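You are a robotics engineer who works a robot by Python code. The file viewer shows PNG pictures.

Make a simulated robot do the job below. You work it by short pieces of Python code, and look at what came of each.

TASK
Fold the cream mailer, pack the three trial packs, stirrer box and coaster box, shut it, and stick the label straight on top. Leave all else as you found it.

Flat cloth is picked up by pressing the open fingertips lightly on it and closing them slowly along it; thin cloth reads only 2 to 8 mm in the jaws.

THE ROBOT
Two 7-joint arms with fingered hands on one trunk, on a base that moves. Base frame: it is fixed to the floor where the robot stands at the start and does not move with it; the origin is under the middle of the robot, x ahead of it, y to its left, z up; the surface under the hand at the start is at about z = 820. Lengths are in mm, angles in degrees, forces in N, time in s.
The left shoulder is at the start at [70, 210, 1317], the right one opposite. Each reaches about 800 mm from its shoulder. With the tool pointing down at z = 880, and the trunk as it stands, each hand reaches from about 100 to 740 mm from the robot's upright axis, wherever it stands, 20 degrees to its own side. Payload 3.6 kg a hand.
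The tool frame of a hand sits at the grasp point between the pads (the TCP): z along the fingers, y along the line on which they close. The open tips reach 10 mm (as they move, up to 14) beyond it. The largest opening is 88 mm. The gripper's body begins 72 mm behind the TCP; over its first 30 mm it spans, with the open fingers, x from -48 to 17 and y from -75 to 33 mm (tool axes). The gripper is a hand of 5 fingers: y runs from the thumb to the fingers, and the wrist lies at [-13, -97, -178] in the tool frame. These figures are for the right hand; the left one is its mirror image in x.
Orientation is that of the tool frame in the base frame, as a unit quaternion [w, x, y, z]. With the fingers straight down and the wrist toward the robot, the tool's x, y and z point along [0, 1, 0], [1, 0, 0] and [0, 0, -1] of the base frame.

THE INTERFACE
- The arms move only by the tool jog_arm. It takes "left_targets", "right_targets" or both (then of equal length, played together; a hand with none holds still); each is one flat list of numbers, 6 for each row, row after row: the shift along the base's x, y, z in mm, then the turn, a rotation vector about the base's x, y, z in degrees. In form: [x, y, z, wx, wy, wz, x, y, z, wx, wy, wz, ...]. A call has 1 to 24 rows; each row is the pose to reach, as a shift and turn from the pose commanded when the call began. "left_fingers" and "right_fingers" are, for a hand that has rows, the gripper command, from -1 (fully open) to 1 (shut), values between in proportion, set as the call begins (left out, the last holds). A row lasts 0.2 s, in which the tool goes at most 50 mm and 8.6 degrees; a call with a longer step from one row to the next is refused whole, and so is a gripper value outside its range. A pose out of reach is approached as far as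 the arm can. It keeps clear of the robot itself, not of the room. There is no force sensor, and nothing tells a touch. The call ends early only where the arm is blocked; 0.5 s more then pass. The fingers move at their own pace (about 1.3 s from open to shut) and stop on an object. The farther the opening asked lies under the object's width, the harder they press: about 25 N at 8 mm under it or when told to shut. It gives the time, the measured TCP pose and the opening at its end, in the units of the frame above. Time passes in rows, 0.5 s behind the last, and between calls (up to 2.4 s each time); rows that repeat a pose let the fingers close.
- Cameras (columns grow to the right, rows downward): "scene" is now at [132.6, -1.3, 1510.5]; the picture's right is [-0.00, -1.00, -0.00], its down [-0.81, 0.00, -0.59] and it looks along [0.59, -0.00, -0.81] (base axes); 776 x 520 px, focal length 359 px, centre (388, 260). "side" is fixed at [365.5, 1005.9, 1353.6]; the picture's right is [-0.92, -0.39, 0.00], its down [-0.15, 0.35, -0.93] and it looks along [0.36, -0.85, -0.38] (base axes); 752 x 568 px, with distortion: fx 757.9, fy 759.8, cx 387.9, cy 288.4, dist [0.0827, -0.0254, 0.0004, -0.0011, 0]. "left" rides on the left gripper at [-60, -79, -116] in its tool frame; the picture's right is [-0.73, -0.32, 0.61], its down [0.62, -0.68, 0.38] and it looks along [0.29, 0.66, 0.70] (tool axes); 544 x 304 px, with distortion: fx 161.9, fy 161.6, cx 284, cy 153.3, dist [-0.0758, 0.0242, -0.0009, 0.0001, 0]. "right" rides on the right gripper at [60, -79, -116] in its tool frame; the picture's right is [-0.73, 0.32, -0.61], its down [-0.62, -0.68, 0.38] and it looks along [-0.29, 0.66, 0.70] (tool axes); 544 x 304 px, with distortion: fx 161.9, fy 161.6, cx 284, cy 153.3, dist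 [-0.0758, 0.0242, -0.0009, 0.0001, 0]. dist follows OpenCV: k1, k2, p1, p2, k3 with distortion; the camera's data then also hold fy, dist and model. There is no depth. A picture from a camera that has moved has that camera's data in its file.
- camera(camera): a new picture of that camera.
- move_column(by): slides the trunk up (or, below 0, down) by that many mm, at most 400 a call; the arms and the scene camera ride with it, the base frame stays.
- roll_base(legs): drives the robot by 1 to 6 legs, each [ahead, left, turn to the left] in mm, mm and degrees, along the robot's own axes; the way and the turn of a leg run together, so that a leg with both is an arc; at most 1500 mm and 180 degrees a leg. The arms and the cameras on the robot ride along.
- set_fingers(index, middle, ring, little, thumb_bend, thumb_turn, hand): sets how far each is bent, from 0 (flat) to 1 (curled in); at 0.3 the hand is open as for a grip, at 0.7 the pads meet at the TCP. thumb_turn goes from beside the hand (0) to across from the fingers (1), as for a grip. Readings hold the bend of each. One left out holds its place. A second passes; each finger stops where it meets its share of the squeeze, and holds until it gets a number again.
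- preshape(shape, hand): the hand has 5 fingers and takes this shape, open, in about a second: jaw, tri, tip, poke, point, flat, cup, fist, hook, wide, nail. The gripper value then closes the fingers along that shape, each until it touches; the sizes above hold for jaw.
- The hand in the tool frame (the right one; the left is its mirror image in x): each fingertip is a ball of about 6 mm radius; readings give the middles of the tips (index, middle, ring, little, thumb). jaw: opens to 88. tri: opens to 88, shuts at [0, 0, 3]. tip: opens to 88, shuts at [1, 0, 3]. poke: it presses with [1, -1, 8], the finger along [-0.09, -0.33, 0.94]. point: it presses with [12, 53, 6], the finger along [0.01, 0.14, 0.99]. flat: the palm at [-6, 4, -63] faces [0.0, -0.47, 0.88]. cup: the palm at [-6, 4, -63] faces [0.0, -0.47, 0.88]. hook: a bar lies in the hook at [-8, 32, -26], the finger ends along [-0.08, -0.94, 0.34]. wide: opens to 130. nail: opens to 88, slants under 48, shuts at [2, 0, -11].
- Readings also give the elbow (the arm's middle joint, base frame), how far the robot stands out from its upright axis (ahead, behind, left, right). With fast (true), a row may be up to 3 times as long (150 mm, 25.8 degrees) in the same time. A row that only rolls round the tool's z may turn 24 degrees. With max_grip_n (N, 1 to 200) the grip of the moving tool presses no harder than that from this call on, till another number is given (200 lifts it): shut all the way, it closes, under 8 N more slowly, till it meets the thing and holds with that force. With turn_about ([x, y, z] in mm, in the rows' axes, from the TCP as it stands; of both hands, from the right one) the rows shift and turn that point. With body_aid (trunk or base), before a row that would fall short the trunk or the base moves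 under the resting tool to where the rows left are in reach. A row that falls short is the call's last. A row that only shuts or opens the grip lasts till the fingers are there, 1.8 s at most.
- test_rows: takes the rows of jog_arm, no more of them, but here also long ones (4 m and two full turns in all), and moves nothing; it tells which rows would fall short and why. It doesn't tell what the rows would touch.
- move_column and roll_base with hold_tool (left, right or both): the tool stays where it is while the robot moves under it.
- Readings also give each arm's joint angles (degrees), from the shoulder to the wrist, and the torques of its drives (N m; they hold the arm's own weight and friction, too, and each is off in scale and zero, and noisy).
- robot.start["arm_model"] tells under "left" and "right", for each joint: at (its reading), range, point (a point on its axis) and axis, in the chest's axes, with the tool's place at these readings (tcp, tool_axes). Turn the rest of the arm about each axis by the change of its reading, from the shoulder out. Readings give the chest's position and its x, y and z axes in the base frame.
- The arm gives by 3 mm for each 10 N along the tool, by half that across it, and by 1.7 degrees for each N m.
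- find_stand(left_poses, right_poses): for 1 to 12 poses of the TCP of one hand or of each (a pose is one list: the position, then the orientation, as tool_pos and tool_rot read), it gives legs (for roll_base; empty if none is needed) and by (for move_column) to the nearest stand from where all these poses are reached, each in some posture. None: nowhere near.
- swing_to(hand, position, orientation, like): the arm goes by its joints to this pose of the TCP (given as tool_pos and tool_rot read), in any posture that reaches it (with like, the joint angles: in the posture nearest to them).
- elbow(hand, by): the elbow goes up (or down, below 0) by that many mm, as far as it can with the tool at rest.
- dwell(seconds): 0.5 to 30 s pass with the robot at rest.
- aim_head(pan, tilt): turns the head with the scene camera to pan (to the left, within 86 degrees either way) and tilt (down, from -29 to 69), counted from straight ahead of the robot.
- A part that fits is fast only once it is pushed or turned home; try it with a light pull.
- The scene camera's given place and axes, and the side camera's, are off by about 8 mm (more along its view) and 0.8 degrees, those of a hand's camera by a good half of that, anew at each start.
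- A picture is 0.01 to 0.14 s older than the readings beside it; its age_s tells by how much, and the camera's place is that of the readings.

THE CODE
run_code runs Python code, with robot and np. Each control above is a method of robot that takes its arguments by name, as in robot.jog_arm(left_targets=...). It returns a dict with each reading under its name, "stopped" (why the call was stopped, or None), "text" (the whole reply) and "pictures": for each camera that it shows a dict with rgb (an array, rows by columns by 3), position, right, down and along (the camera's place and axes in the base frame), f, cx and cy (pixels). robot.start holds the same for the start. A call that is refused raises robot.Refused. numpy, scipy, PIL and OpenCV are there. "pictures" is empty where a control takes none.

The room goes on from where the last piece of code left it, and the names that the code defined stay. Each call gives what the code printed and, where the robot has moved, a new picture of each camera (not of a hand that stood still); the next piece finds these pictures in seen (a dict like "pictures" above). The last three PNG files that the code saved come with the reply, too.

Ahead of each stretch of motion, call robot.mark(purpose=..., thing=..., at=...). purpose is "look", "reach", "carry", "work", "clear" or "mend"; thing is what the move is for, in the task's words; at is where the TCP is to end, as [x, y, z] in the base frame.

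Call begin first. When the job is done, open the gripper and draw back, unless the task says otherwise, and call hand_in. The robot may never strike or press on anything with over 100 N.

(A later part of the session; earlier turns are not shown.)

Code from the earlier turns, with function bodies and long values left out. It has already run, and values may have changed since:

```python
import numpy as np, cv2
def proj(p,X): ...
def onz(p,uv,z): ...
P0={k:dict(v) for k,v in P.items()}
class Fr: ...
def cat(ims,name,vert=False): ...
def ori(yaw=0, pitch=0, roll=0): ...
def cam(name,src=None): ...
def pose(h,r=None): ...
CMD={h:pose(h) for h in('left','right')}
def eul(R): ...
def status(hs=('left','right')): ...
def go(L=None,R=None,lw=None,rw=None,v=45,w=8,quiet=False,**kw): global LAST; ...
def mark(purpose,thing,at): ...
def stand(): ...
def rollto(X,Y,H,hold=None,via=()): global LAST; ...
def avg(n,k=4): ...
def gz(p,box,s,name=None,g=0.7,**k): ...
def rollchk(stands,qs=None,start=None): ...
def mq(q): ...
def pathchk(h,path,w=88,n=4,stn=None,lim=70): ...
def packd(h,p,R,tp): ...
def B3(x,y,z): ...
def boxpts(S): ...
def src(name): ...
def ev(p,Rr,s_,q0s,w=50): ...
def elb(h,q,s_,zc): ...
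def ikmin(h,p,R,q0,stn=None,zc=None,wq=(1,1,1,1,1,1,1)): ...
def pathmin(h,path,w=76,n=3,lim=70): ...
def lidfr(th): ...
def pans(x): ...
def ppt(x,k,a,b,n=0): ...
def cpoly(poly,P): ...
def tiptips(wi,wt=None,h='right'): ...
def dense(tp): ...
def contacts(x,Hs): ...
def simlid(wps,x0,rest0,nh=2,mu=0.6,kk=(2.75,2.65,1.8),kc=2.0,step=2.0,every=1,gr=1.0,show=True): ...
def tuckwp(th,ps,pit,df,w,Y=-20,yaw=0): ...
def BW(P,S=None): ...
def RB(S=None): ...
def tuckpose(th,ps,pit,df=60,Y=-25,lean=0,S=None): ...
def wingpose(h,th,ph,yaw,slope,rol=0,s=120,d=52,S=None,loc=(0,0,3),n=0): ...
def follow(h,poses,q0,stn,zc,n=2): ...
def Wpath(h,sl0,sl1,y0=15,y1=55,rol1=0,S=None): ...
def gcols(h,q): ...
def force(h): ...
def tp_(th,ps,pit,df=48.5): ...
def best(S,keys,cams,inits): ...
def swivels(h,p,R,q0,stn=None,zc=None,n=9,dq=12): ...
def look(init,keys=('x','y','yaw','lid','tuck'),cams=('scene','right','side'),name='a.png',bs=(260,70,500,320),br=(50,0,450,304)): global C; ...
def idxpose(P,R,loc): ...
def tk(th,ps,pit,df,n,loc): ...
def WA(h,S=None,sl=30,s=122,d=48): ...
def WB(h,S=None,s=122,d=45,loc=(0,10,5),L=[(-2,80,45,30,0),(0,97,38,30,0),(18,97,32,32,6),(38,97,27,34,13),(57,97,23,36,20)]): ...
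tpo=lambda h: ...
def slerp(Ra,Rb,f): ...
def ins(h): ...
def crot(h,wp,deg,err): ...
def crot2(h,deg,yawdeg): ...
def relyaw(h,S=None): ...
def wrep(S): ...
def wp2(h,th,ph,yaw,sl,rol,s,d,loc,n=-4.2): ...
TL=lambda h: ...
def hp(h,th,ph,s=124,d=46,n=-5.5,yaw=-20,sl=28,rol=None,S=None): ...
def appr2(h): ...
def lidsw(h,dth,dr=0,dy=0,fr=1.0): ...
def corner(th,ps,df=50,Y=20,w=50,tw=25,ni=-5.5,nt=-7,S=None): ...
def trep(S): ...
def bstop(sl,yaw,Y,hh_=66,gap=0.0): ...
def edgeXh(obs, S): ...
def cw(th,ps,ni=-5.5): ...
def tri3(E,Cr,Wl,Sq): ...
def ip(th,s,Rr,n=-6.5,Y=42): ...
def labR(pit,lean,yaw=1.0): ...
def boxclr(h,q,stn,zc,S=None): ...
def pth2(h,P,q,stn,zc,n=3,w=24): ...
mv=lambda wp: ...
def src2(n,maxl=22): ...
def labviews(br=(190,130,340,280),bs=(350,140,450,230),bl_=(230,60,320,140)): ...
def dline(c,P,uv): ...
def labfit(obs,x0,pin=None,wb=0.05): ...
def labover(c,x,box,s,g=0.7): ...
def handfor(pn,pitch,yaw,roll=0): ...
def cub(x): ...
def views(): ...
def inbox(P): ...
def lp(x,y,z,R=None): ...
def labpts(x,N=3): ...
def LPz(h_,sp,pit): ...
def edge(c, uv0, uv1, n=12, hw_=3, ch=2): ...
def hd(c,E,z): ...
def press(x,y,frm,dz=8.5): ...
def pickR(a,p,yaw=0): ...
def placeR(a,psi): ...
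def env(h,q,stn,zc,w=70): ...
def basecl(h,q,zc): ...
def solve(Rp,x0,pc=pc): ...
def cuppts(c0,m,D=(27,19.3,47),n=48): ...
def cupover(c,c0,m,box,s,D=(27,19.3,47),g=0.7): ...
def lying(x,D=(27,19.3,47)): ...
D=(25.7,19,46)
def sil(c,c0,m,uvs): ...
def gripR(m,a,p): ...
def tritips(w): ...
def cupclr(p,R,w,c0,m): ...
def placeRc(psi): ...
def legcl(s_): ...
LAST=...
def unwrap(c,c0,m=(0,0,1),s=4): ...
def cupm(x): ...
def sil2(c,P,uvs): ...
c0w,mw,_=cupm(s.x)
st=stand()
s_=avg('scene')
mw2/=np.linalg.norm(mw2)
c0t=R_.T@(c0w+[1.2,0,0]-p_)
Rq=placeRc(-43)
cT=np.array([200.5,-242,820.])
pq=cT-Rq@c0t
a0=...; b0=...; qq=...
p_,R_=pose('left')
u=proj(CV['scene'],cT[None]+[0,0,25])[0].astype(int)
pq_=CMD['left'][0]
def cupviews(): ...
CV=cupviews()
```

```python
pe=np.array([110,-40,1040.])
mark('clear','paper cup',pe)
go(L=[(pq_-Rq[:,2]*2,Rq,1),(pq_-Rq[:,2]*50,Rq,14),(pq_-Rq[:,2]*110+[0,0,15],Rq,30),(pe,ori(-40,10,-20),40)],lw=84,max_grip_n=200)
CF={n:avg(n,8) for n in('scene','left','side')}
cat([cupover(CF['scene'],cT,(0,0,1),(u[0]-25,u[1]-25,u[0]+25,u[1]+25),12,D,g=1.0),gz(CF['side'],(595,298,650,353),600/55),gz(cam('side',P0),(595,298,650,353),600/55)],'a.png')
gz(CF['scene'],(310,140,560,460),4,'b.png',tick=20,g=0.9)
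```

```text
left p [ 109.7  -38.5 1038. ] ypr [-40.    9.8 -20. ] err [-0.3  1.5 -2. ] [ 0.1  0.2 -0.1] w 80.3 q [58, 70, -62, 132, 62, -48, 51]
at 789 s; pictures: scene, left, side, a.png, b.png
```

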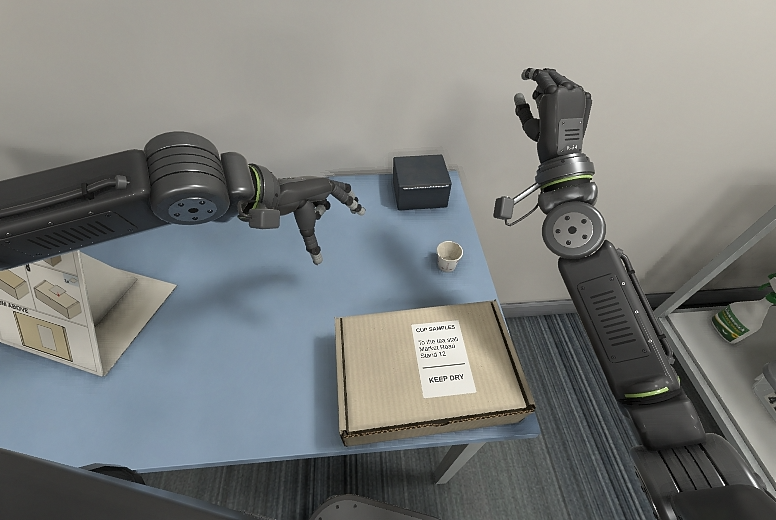

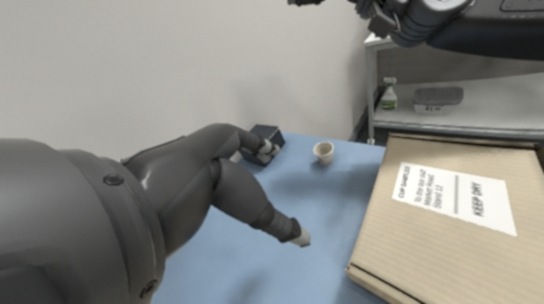

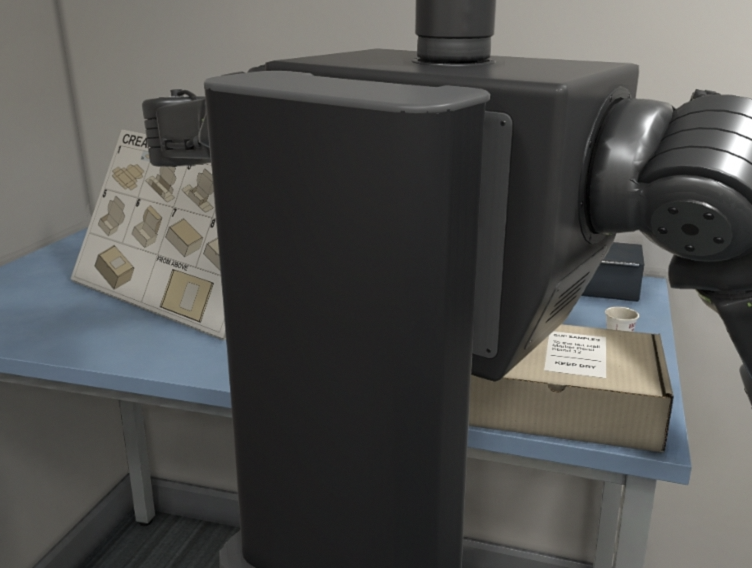

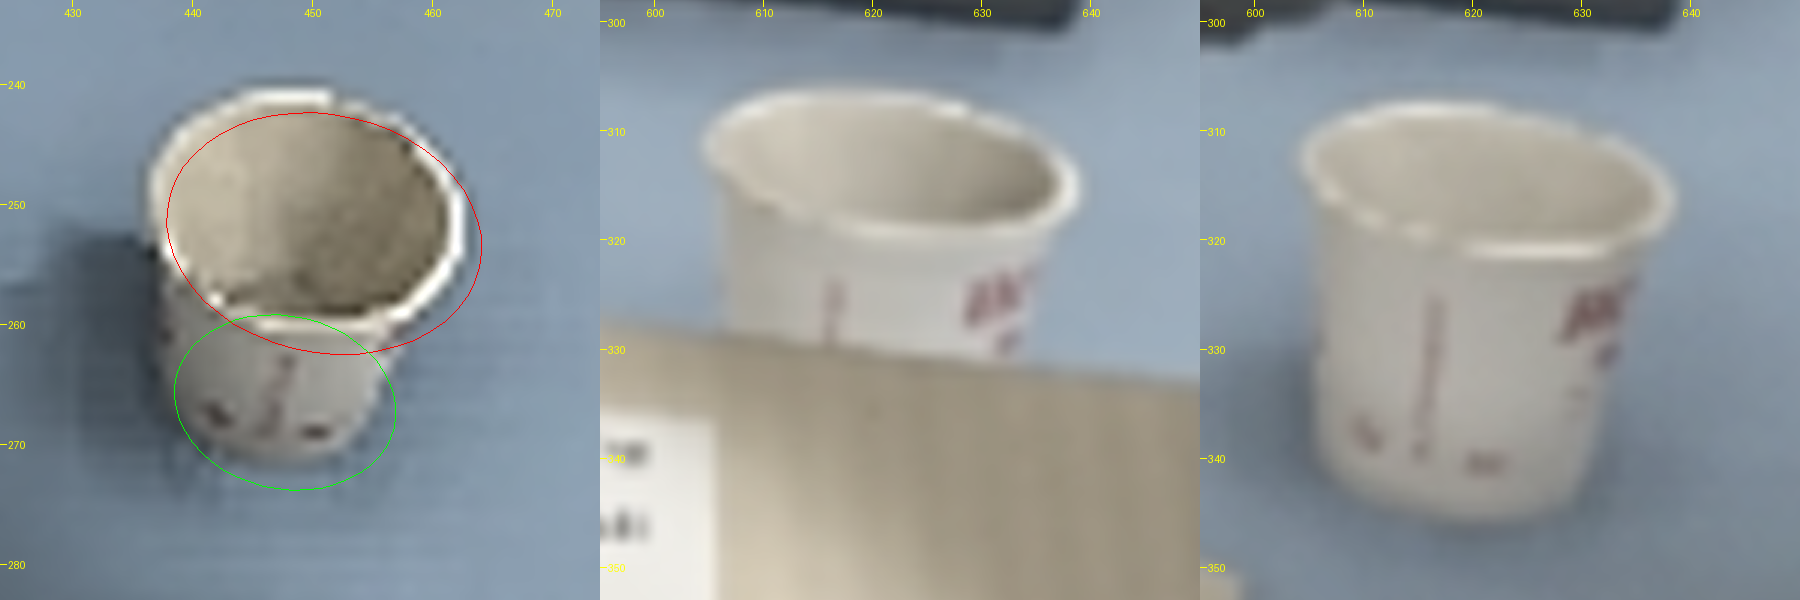

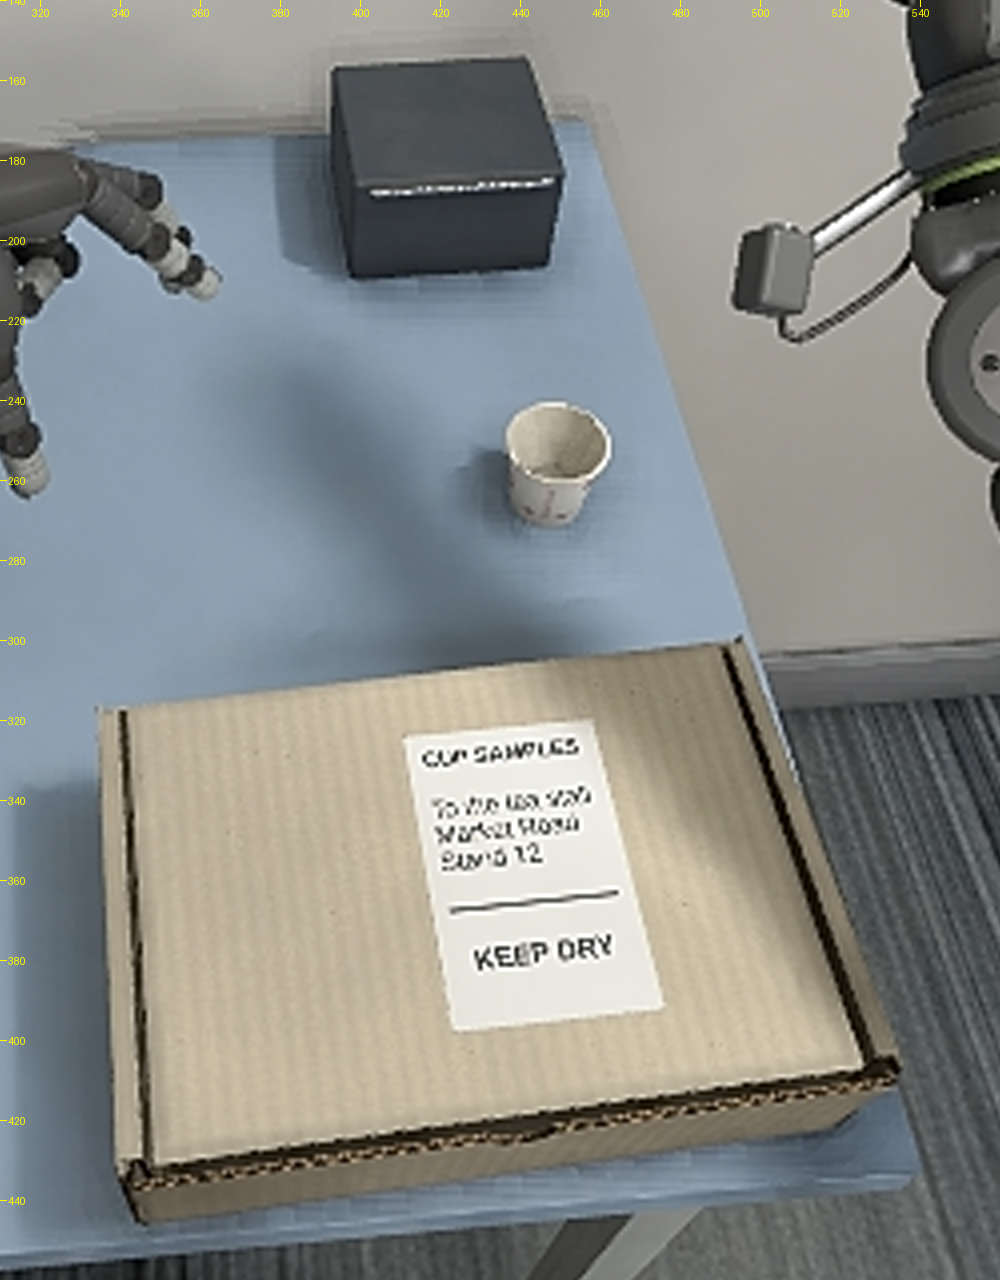

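```python
F=Fr(*st); b=F.w([-110,0,0]); S5=(b[0],b[1],st[2]); rollchk([S5])
mark('clear','cream mailer',F.w(F.l(pose('right')[0])+[-150,0,0]))
pr,Rr=CMD['right']
go(R=[(pr+F.R@[-40,0,0],Rr,10)],rw=88,max_grip_n=200,quiet=True)
rollto(*S5); st=stand(); status()
CF={n:avg(n,8) for n in('scene','side')}
s0=cam('side',P0)
cat([gz(s0,(40,110,720,500),1.4,tick=50),gz(CF['side'],(40,110,720,500),1.4,tick=50)],'a.png')
gz(CF['scene'],(290,120,530,400),4.5,'b.png',tick=20,g=0.9)
```

```text
{}
stand [-473.7  -10.   -17.7] None
left p [   3.9   -5.4 1038.6] ypr [-40.1   9.9 -20. ] err [0. 0. 0.] [0. 0. 0.] w 80.3 q [58, 70, -62, 132, 61, -48, 51]
right p [  73.2 -250.9 1181.7] ypr [ 9.1 88.   4.5] err [0. 0. 0.] [0. 0. 0.] w 80.1 q [23, 17, -25, 110, 98, 10, -69]
at 795 s; pictures: scene, right, left, side, a.png, b.png
```

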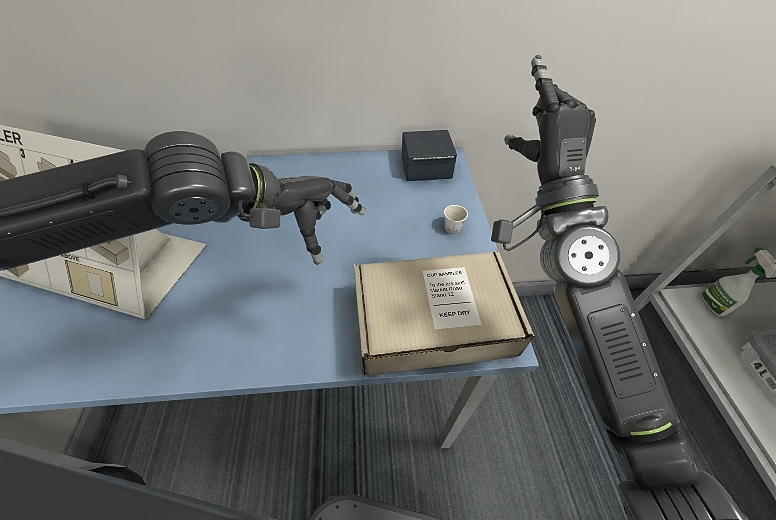

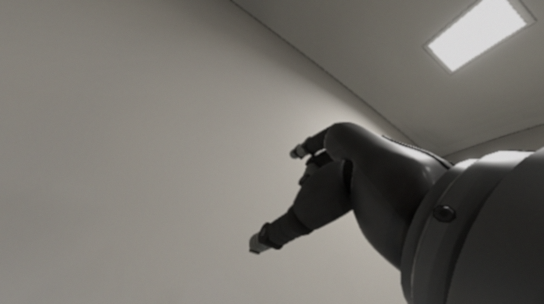

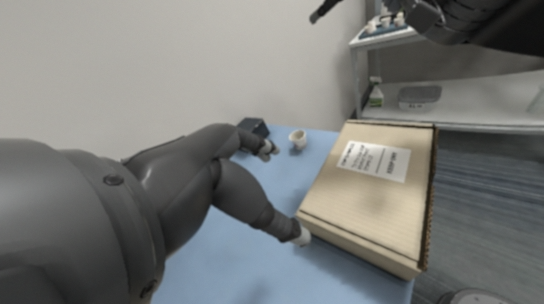

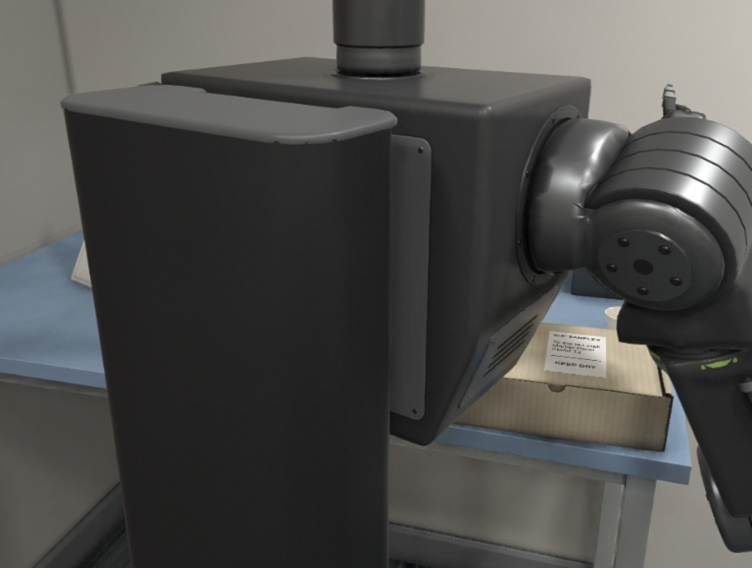

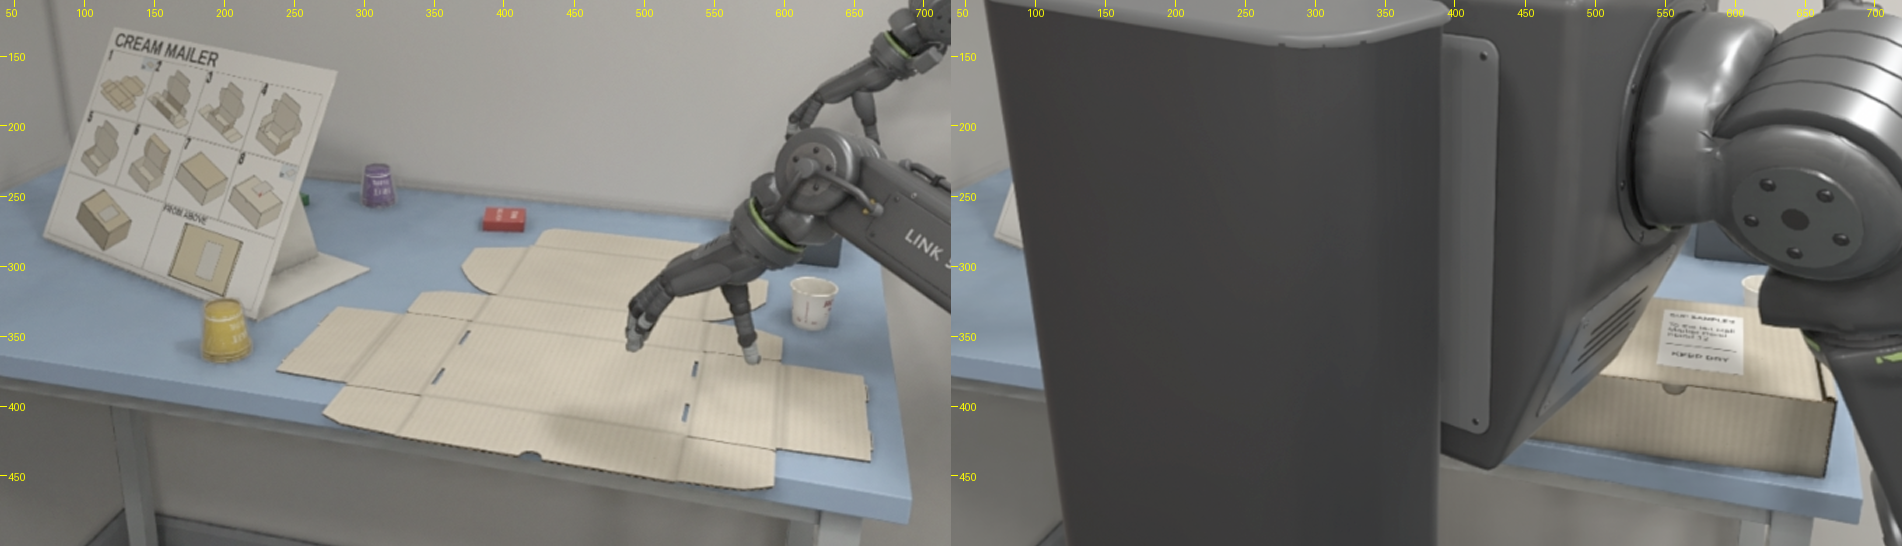

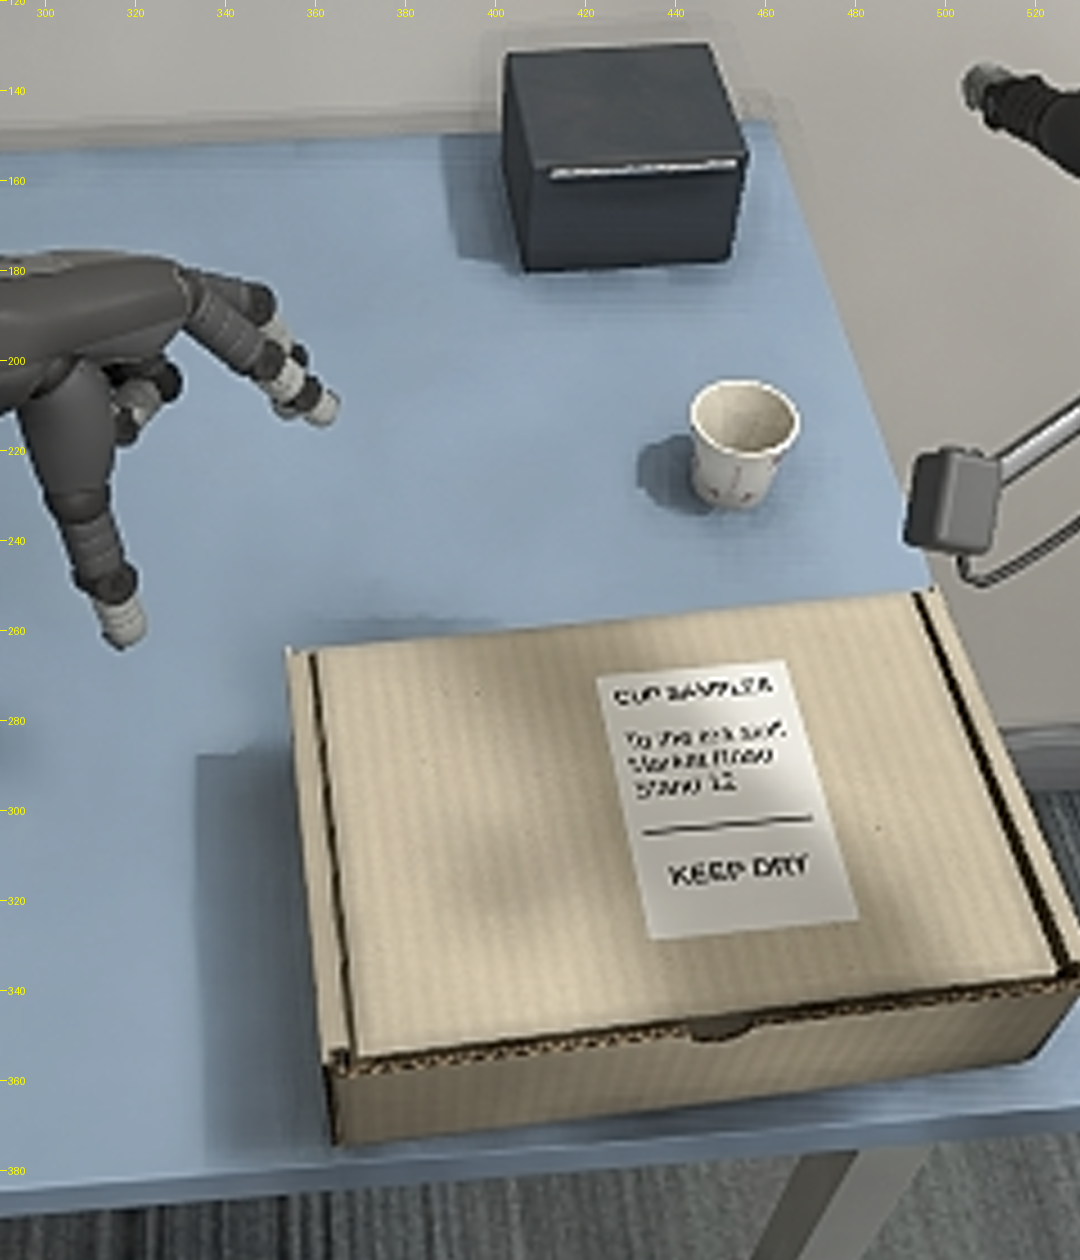

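Request:
hand_in()

```text
Handed in.
```

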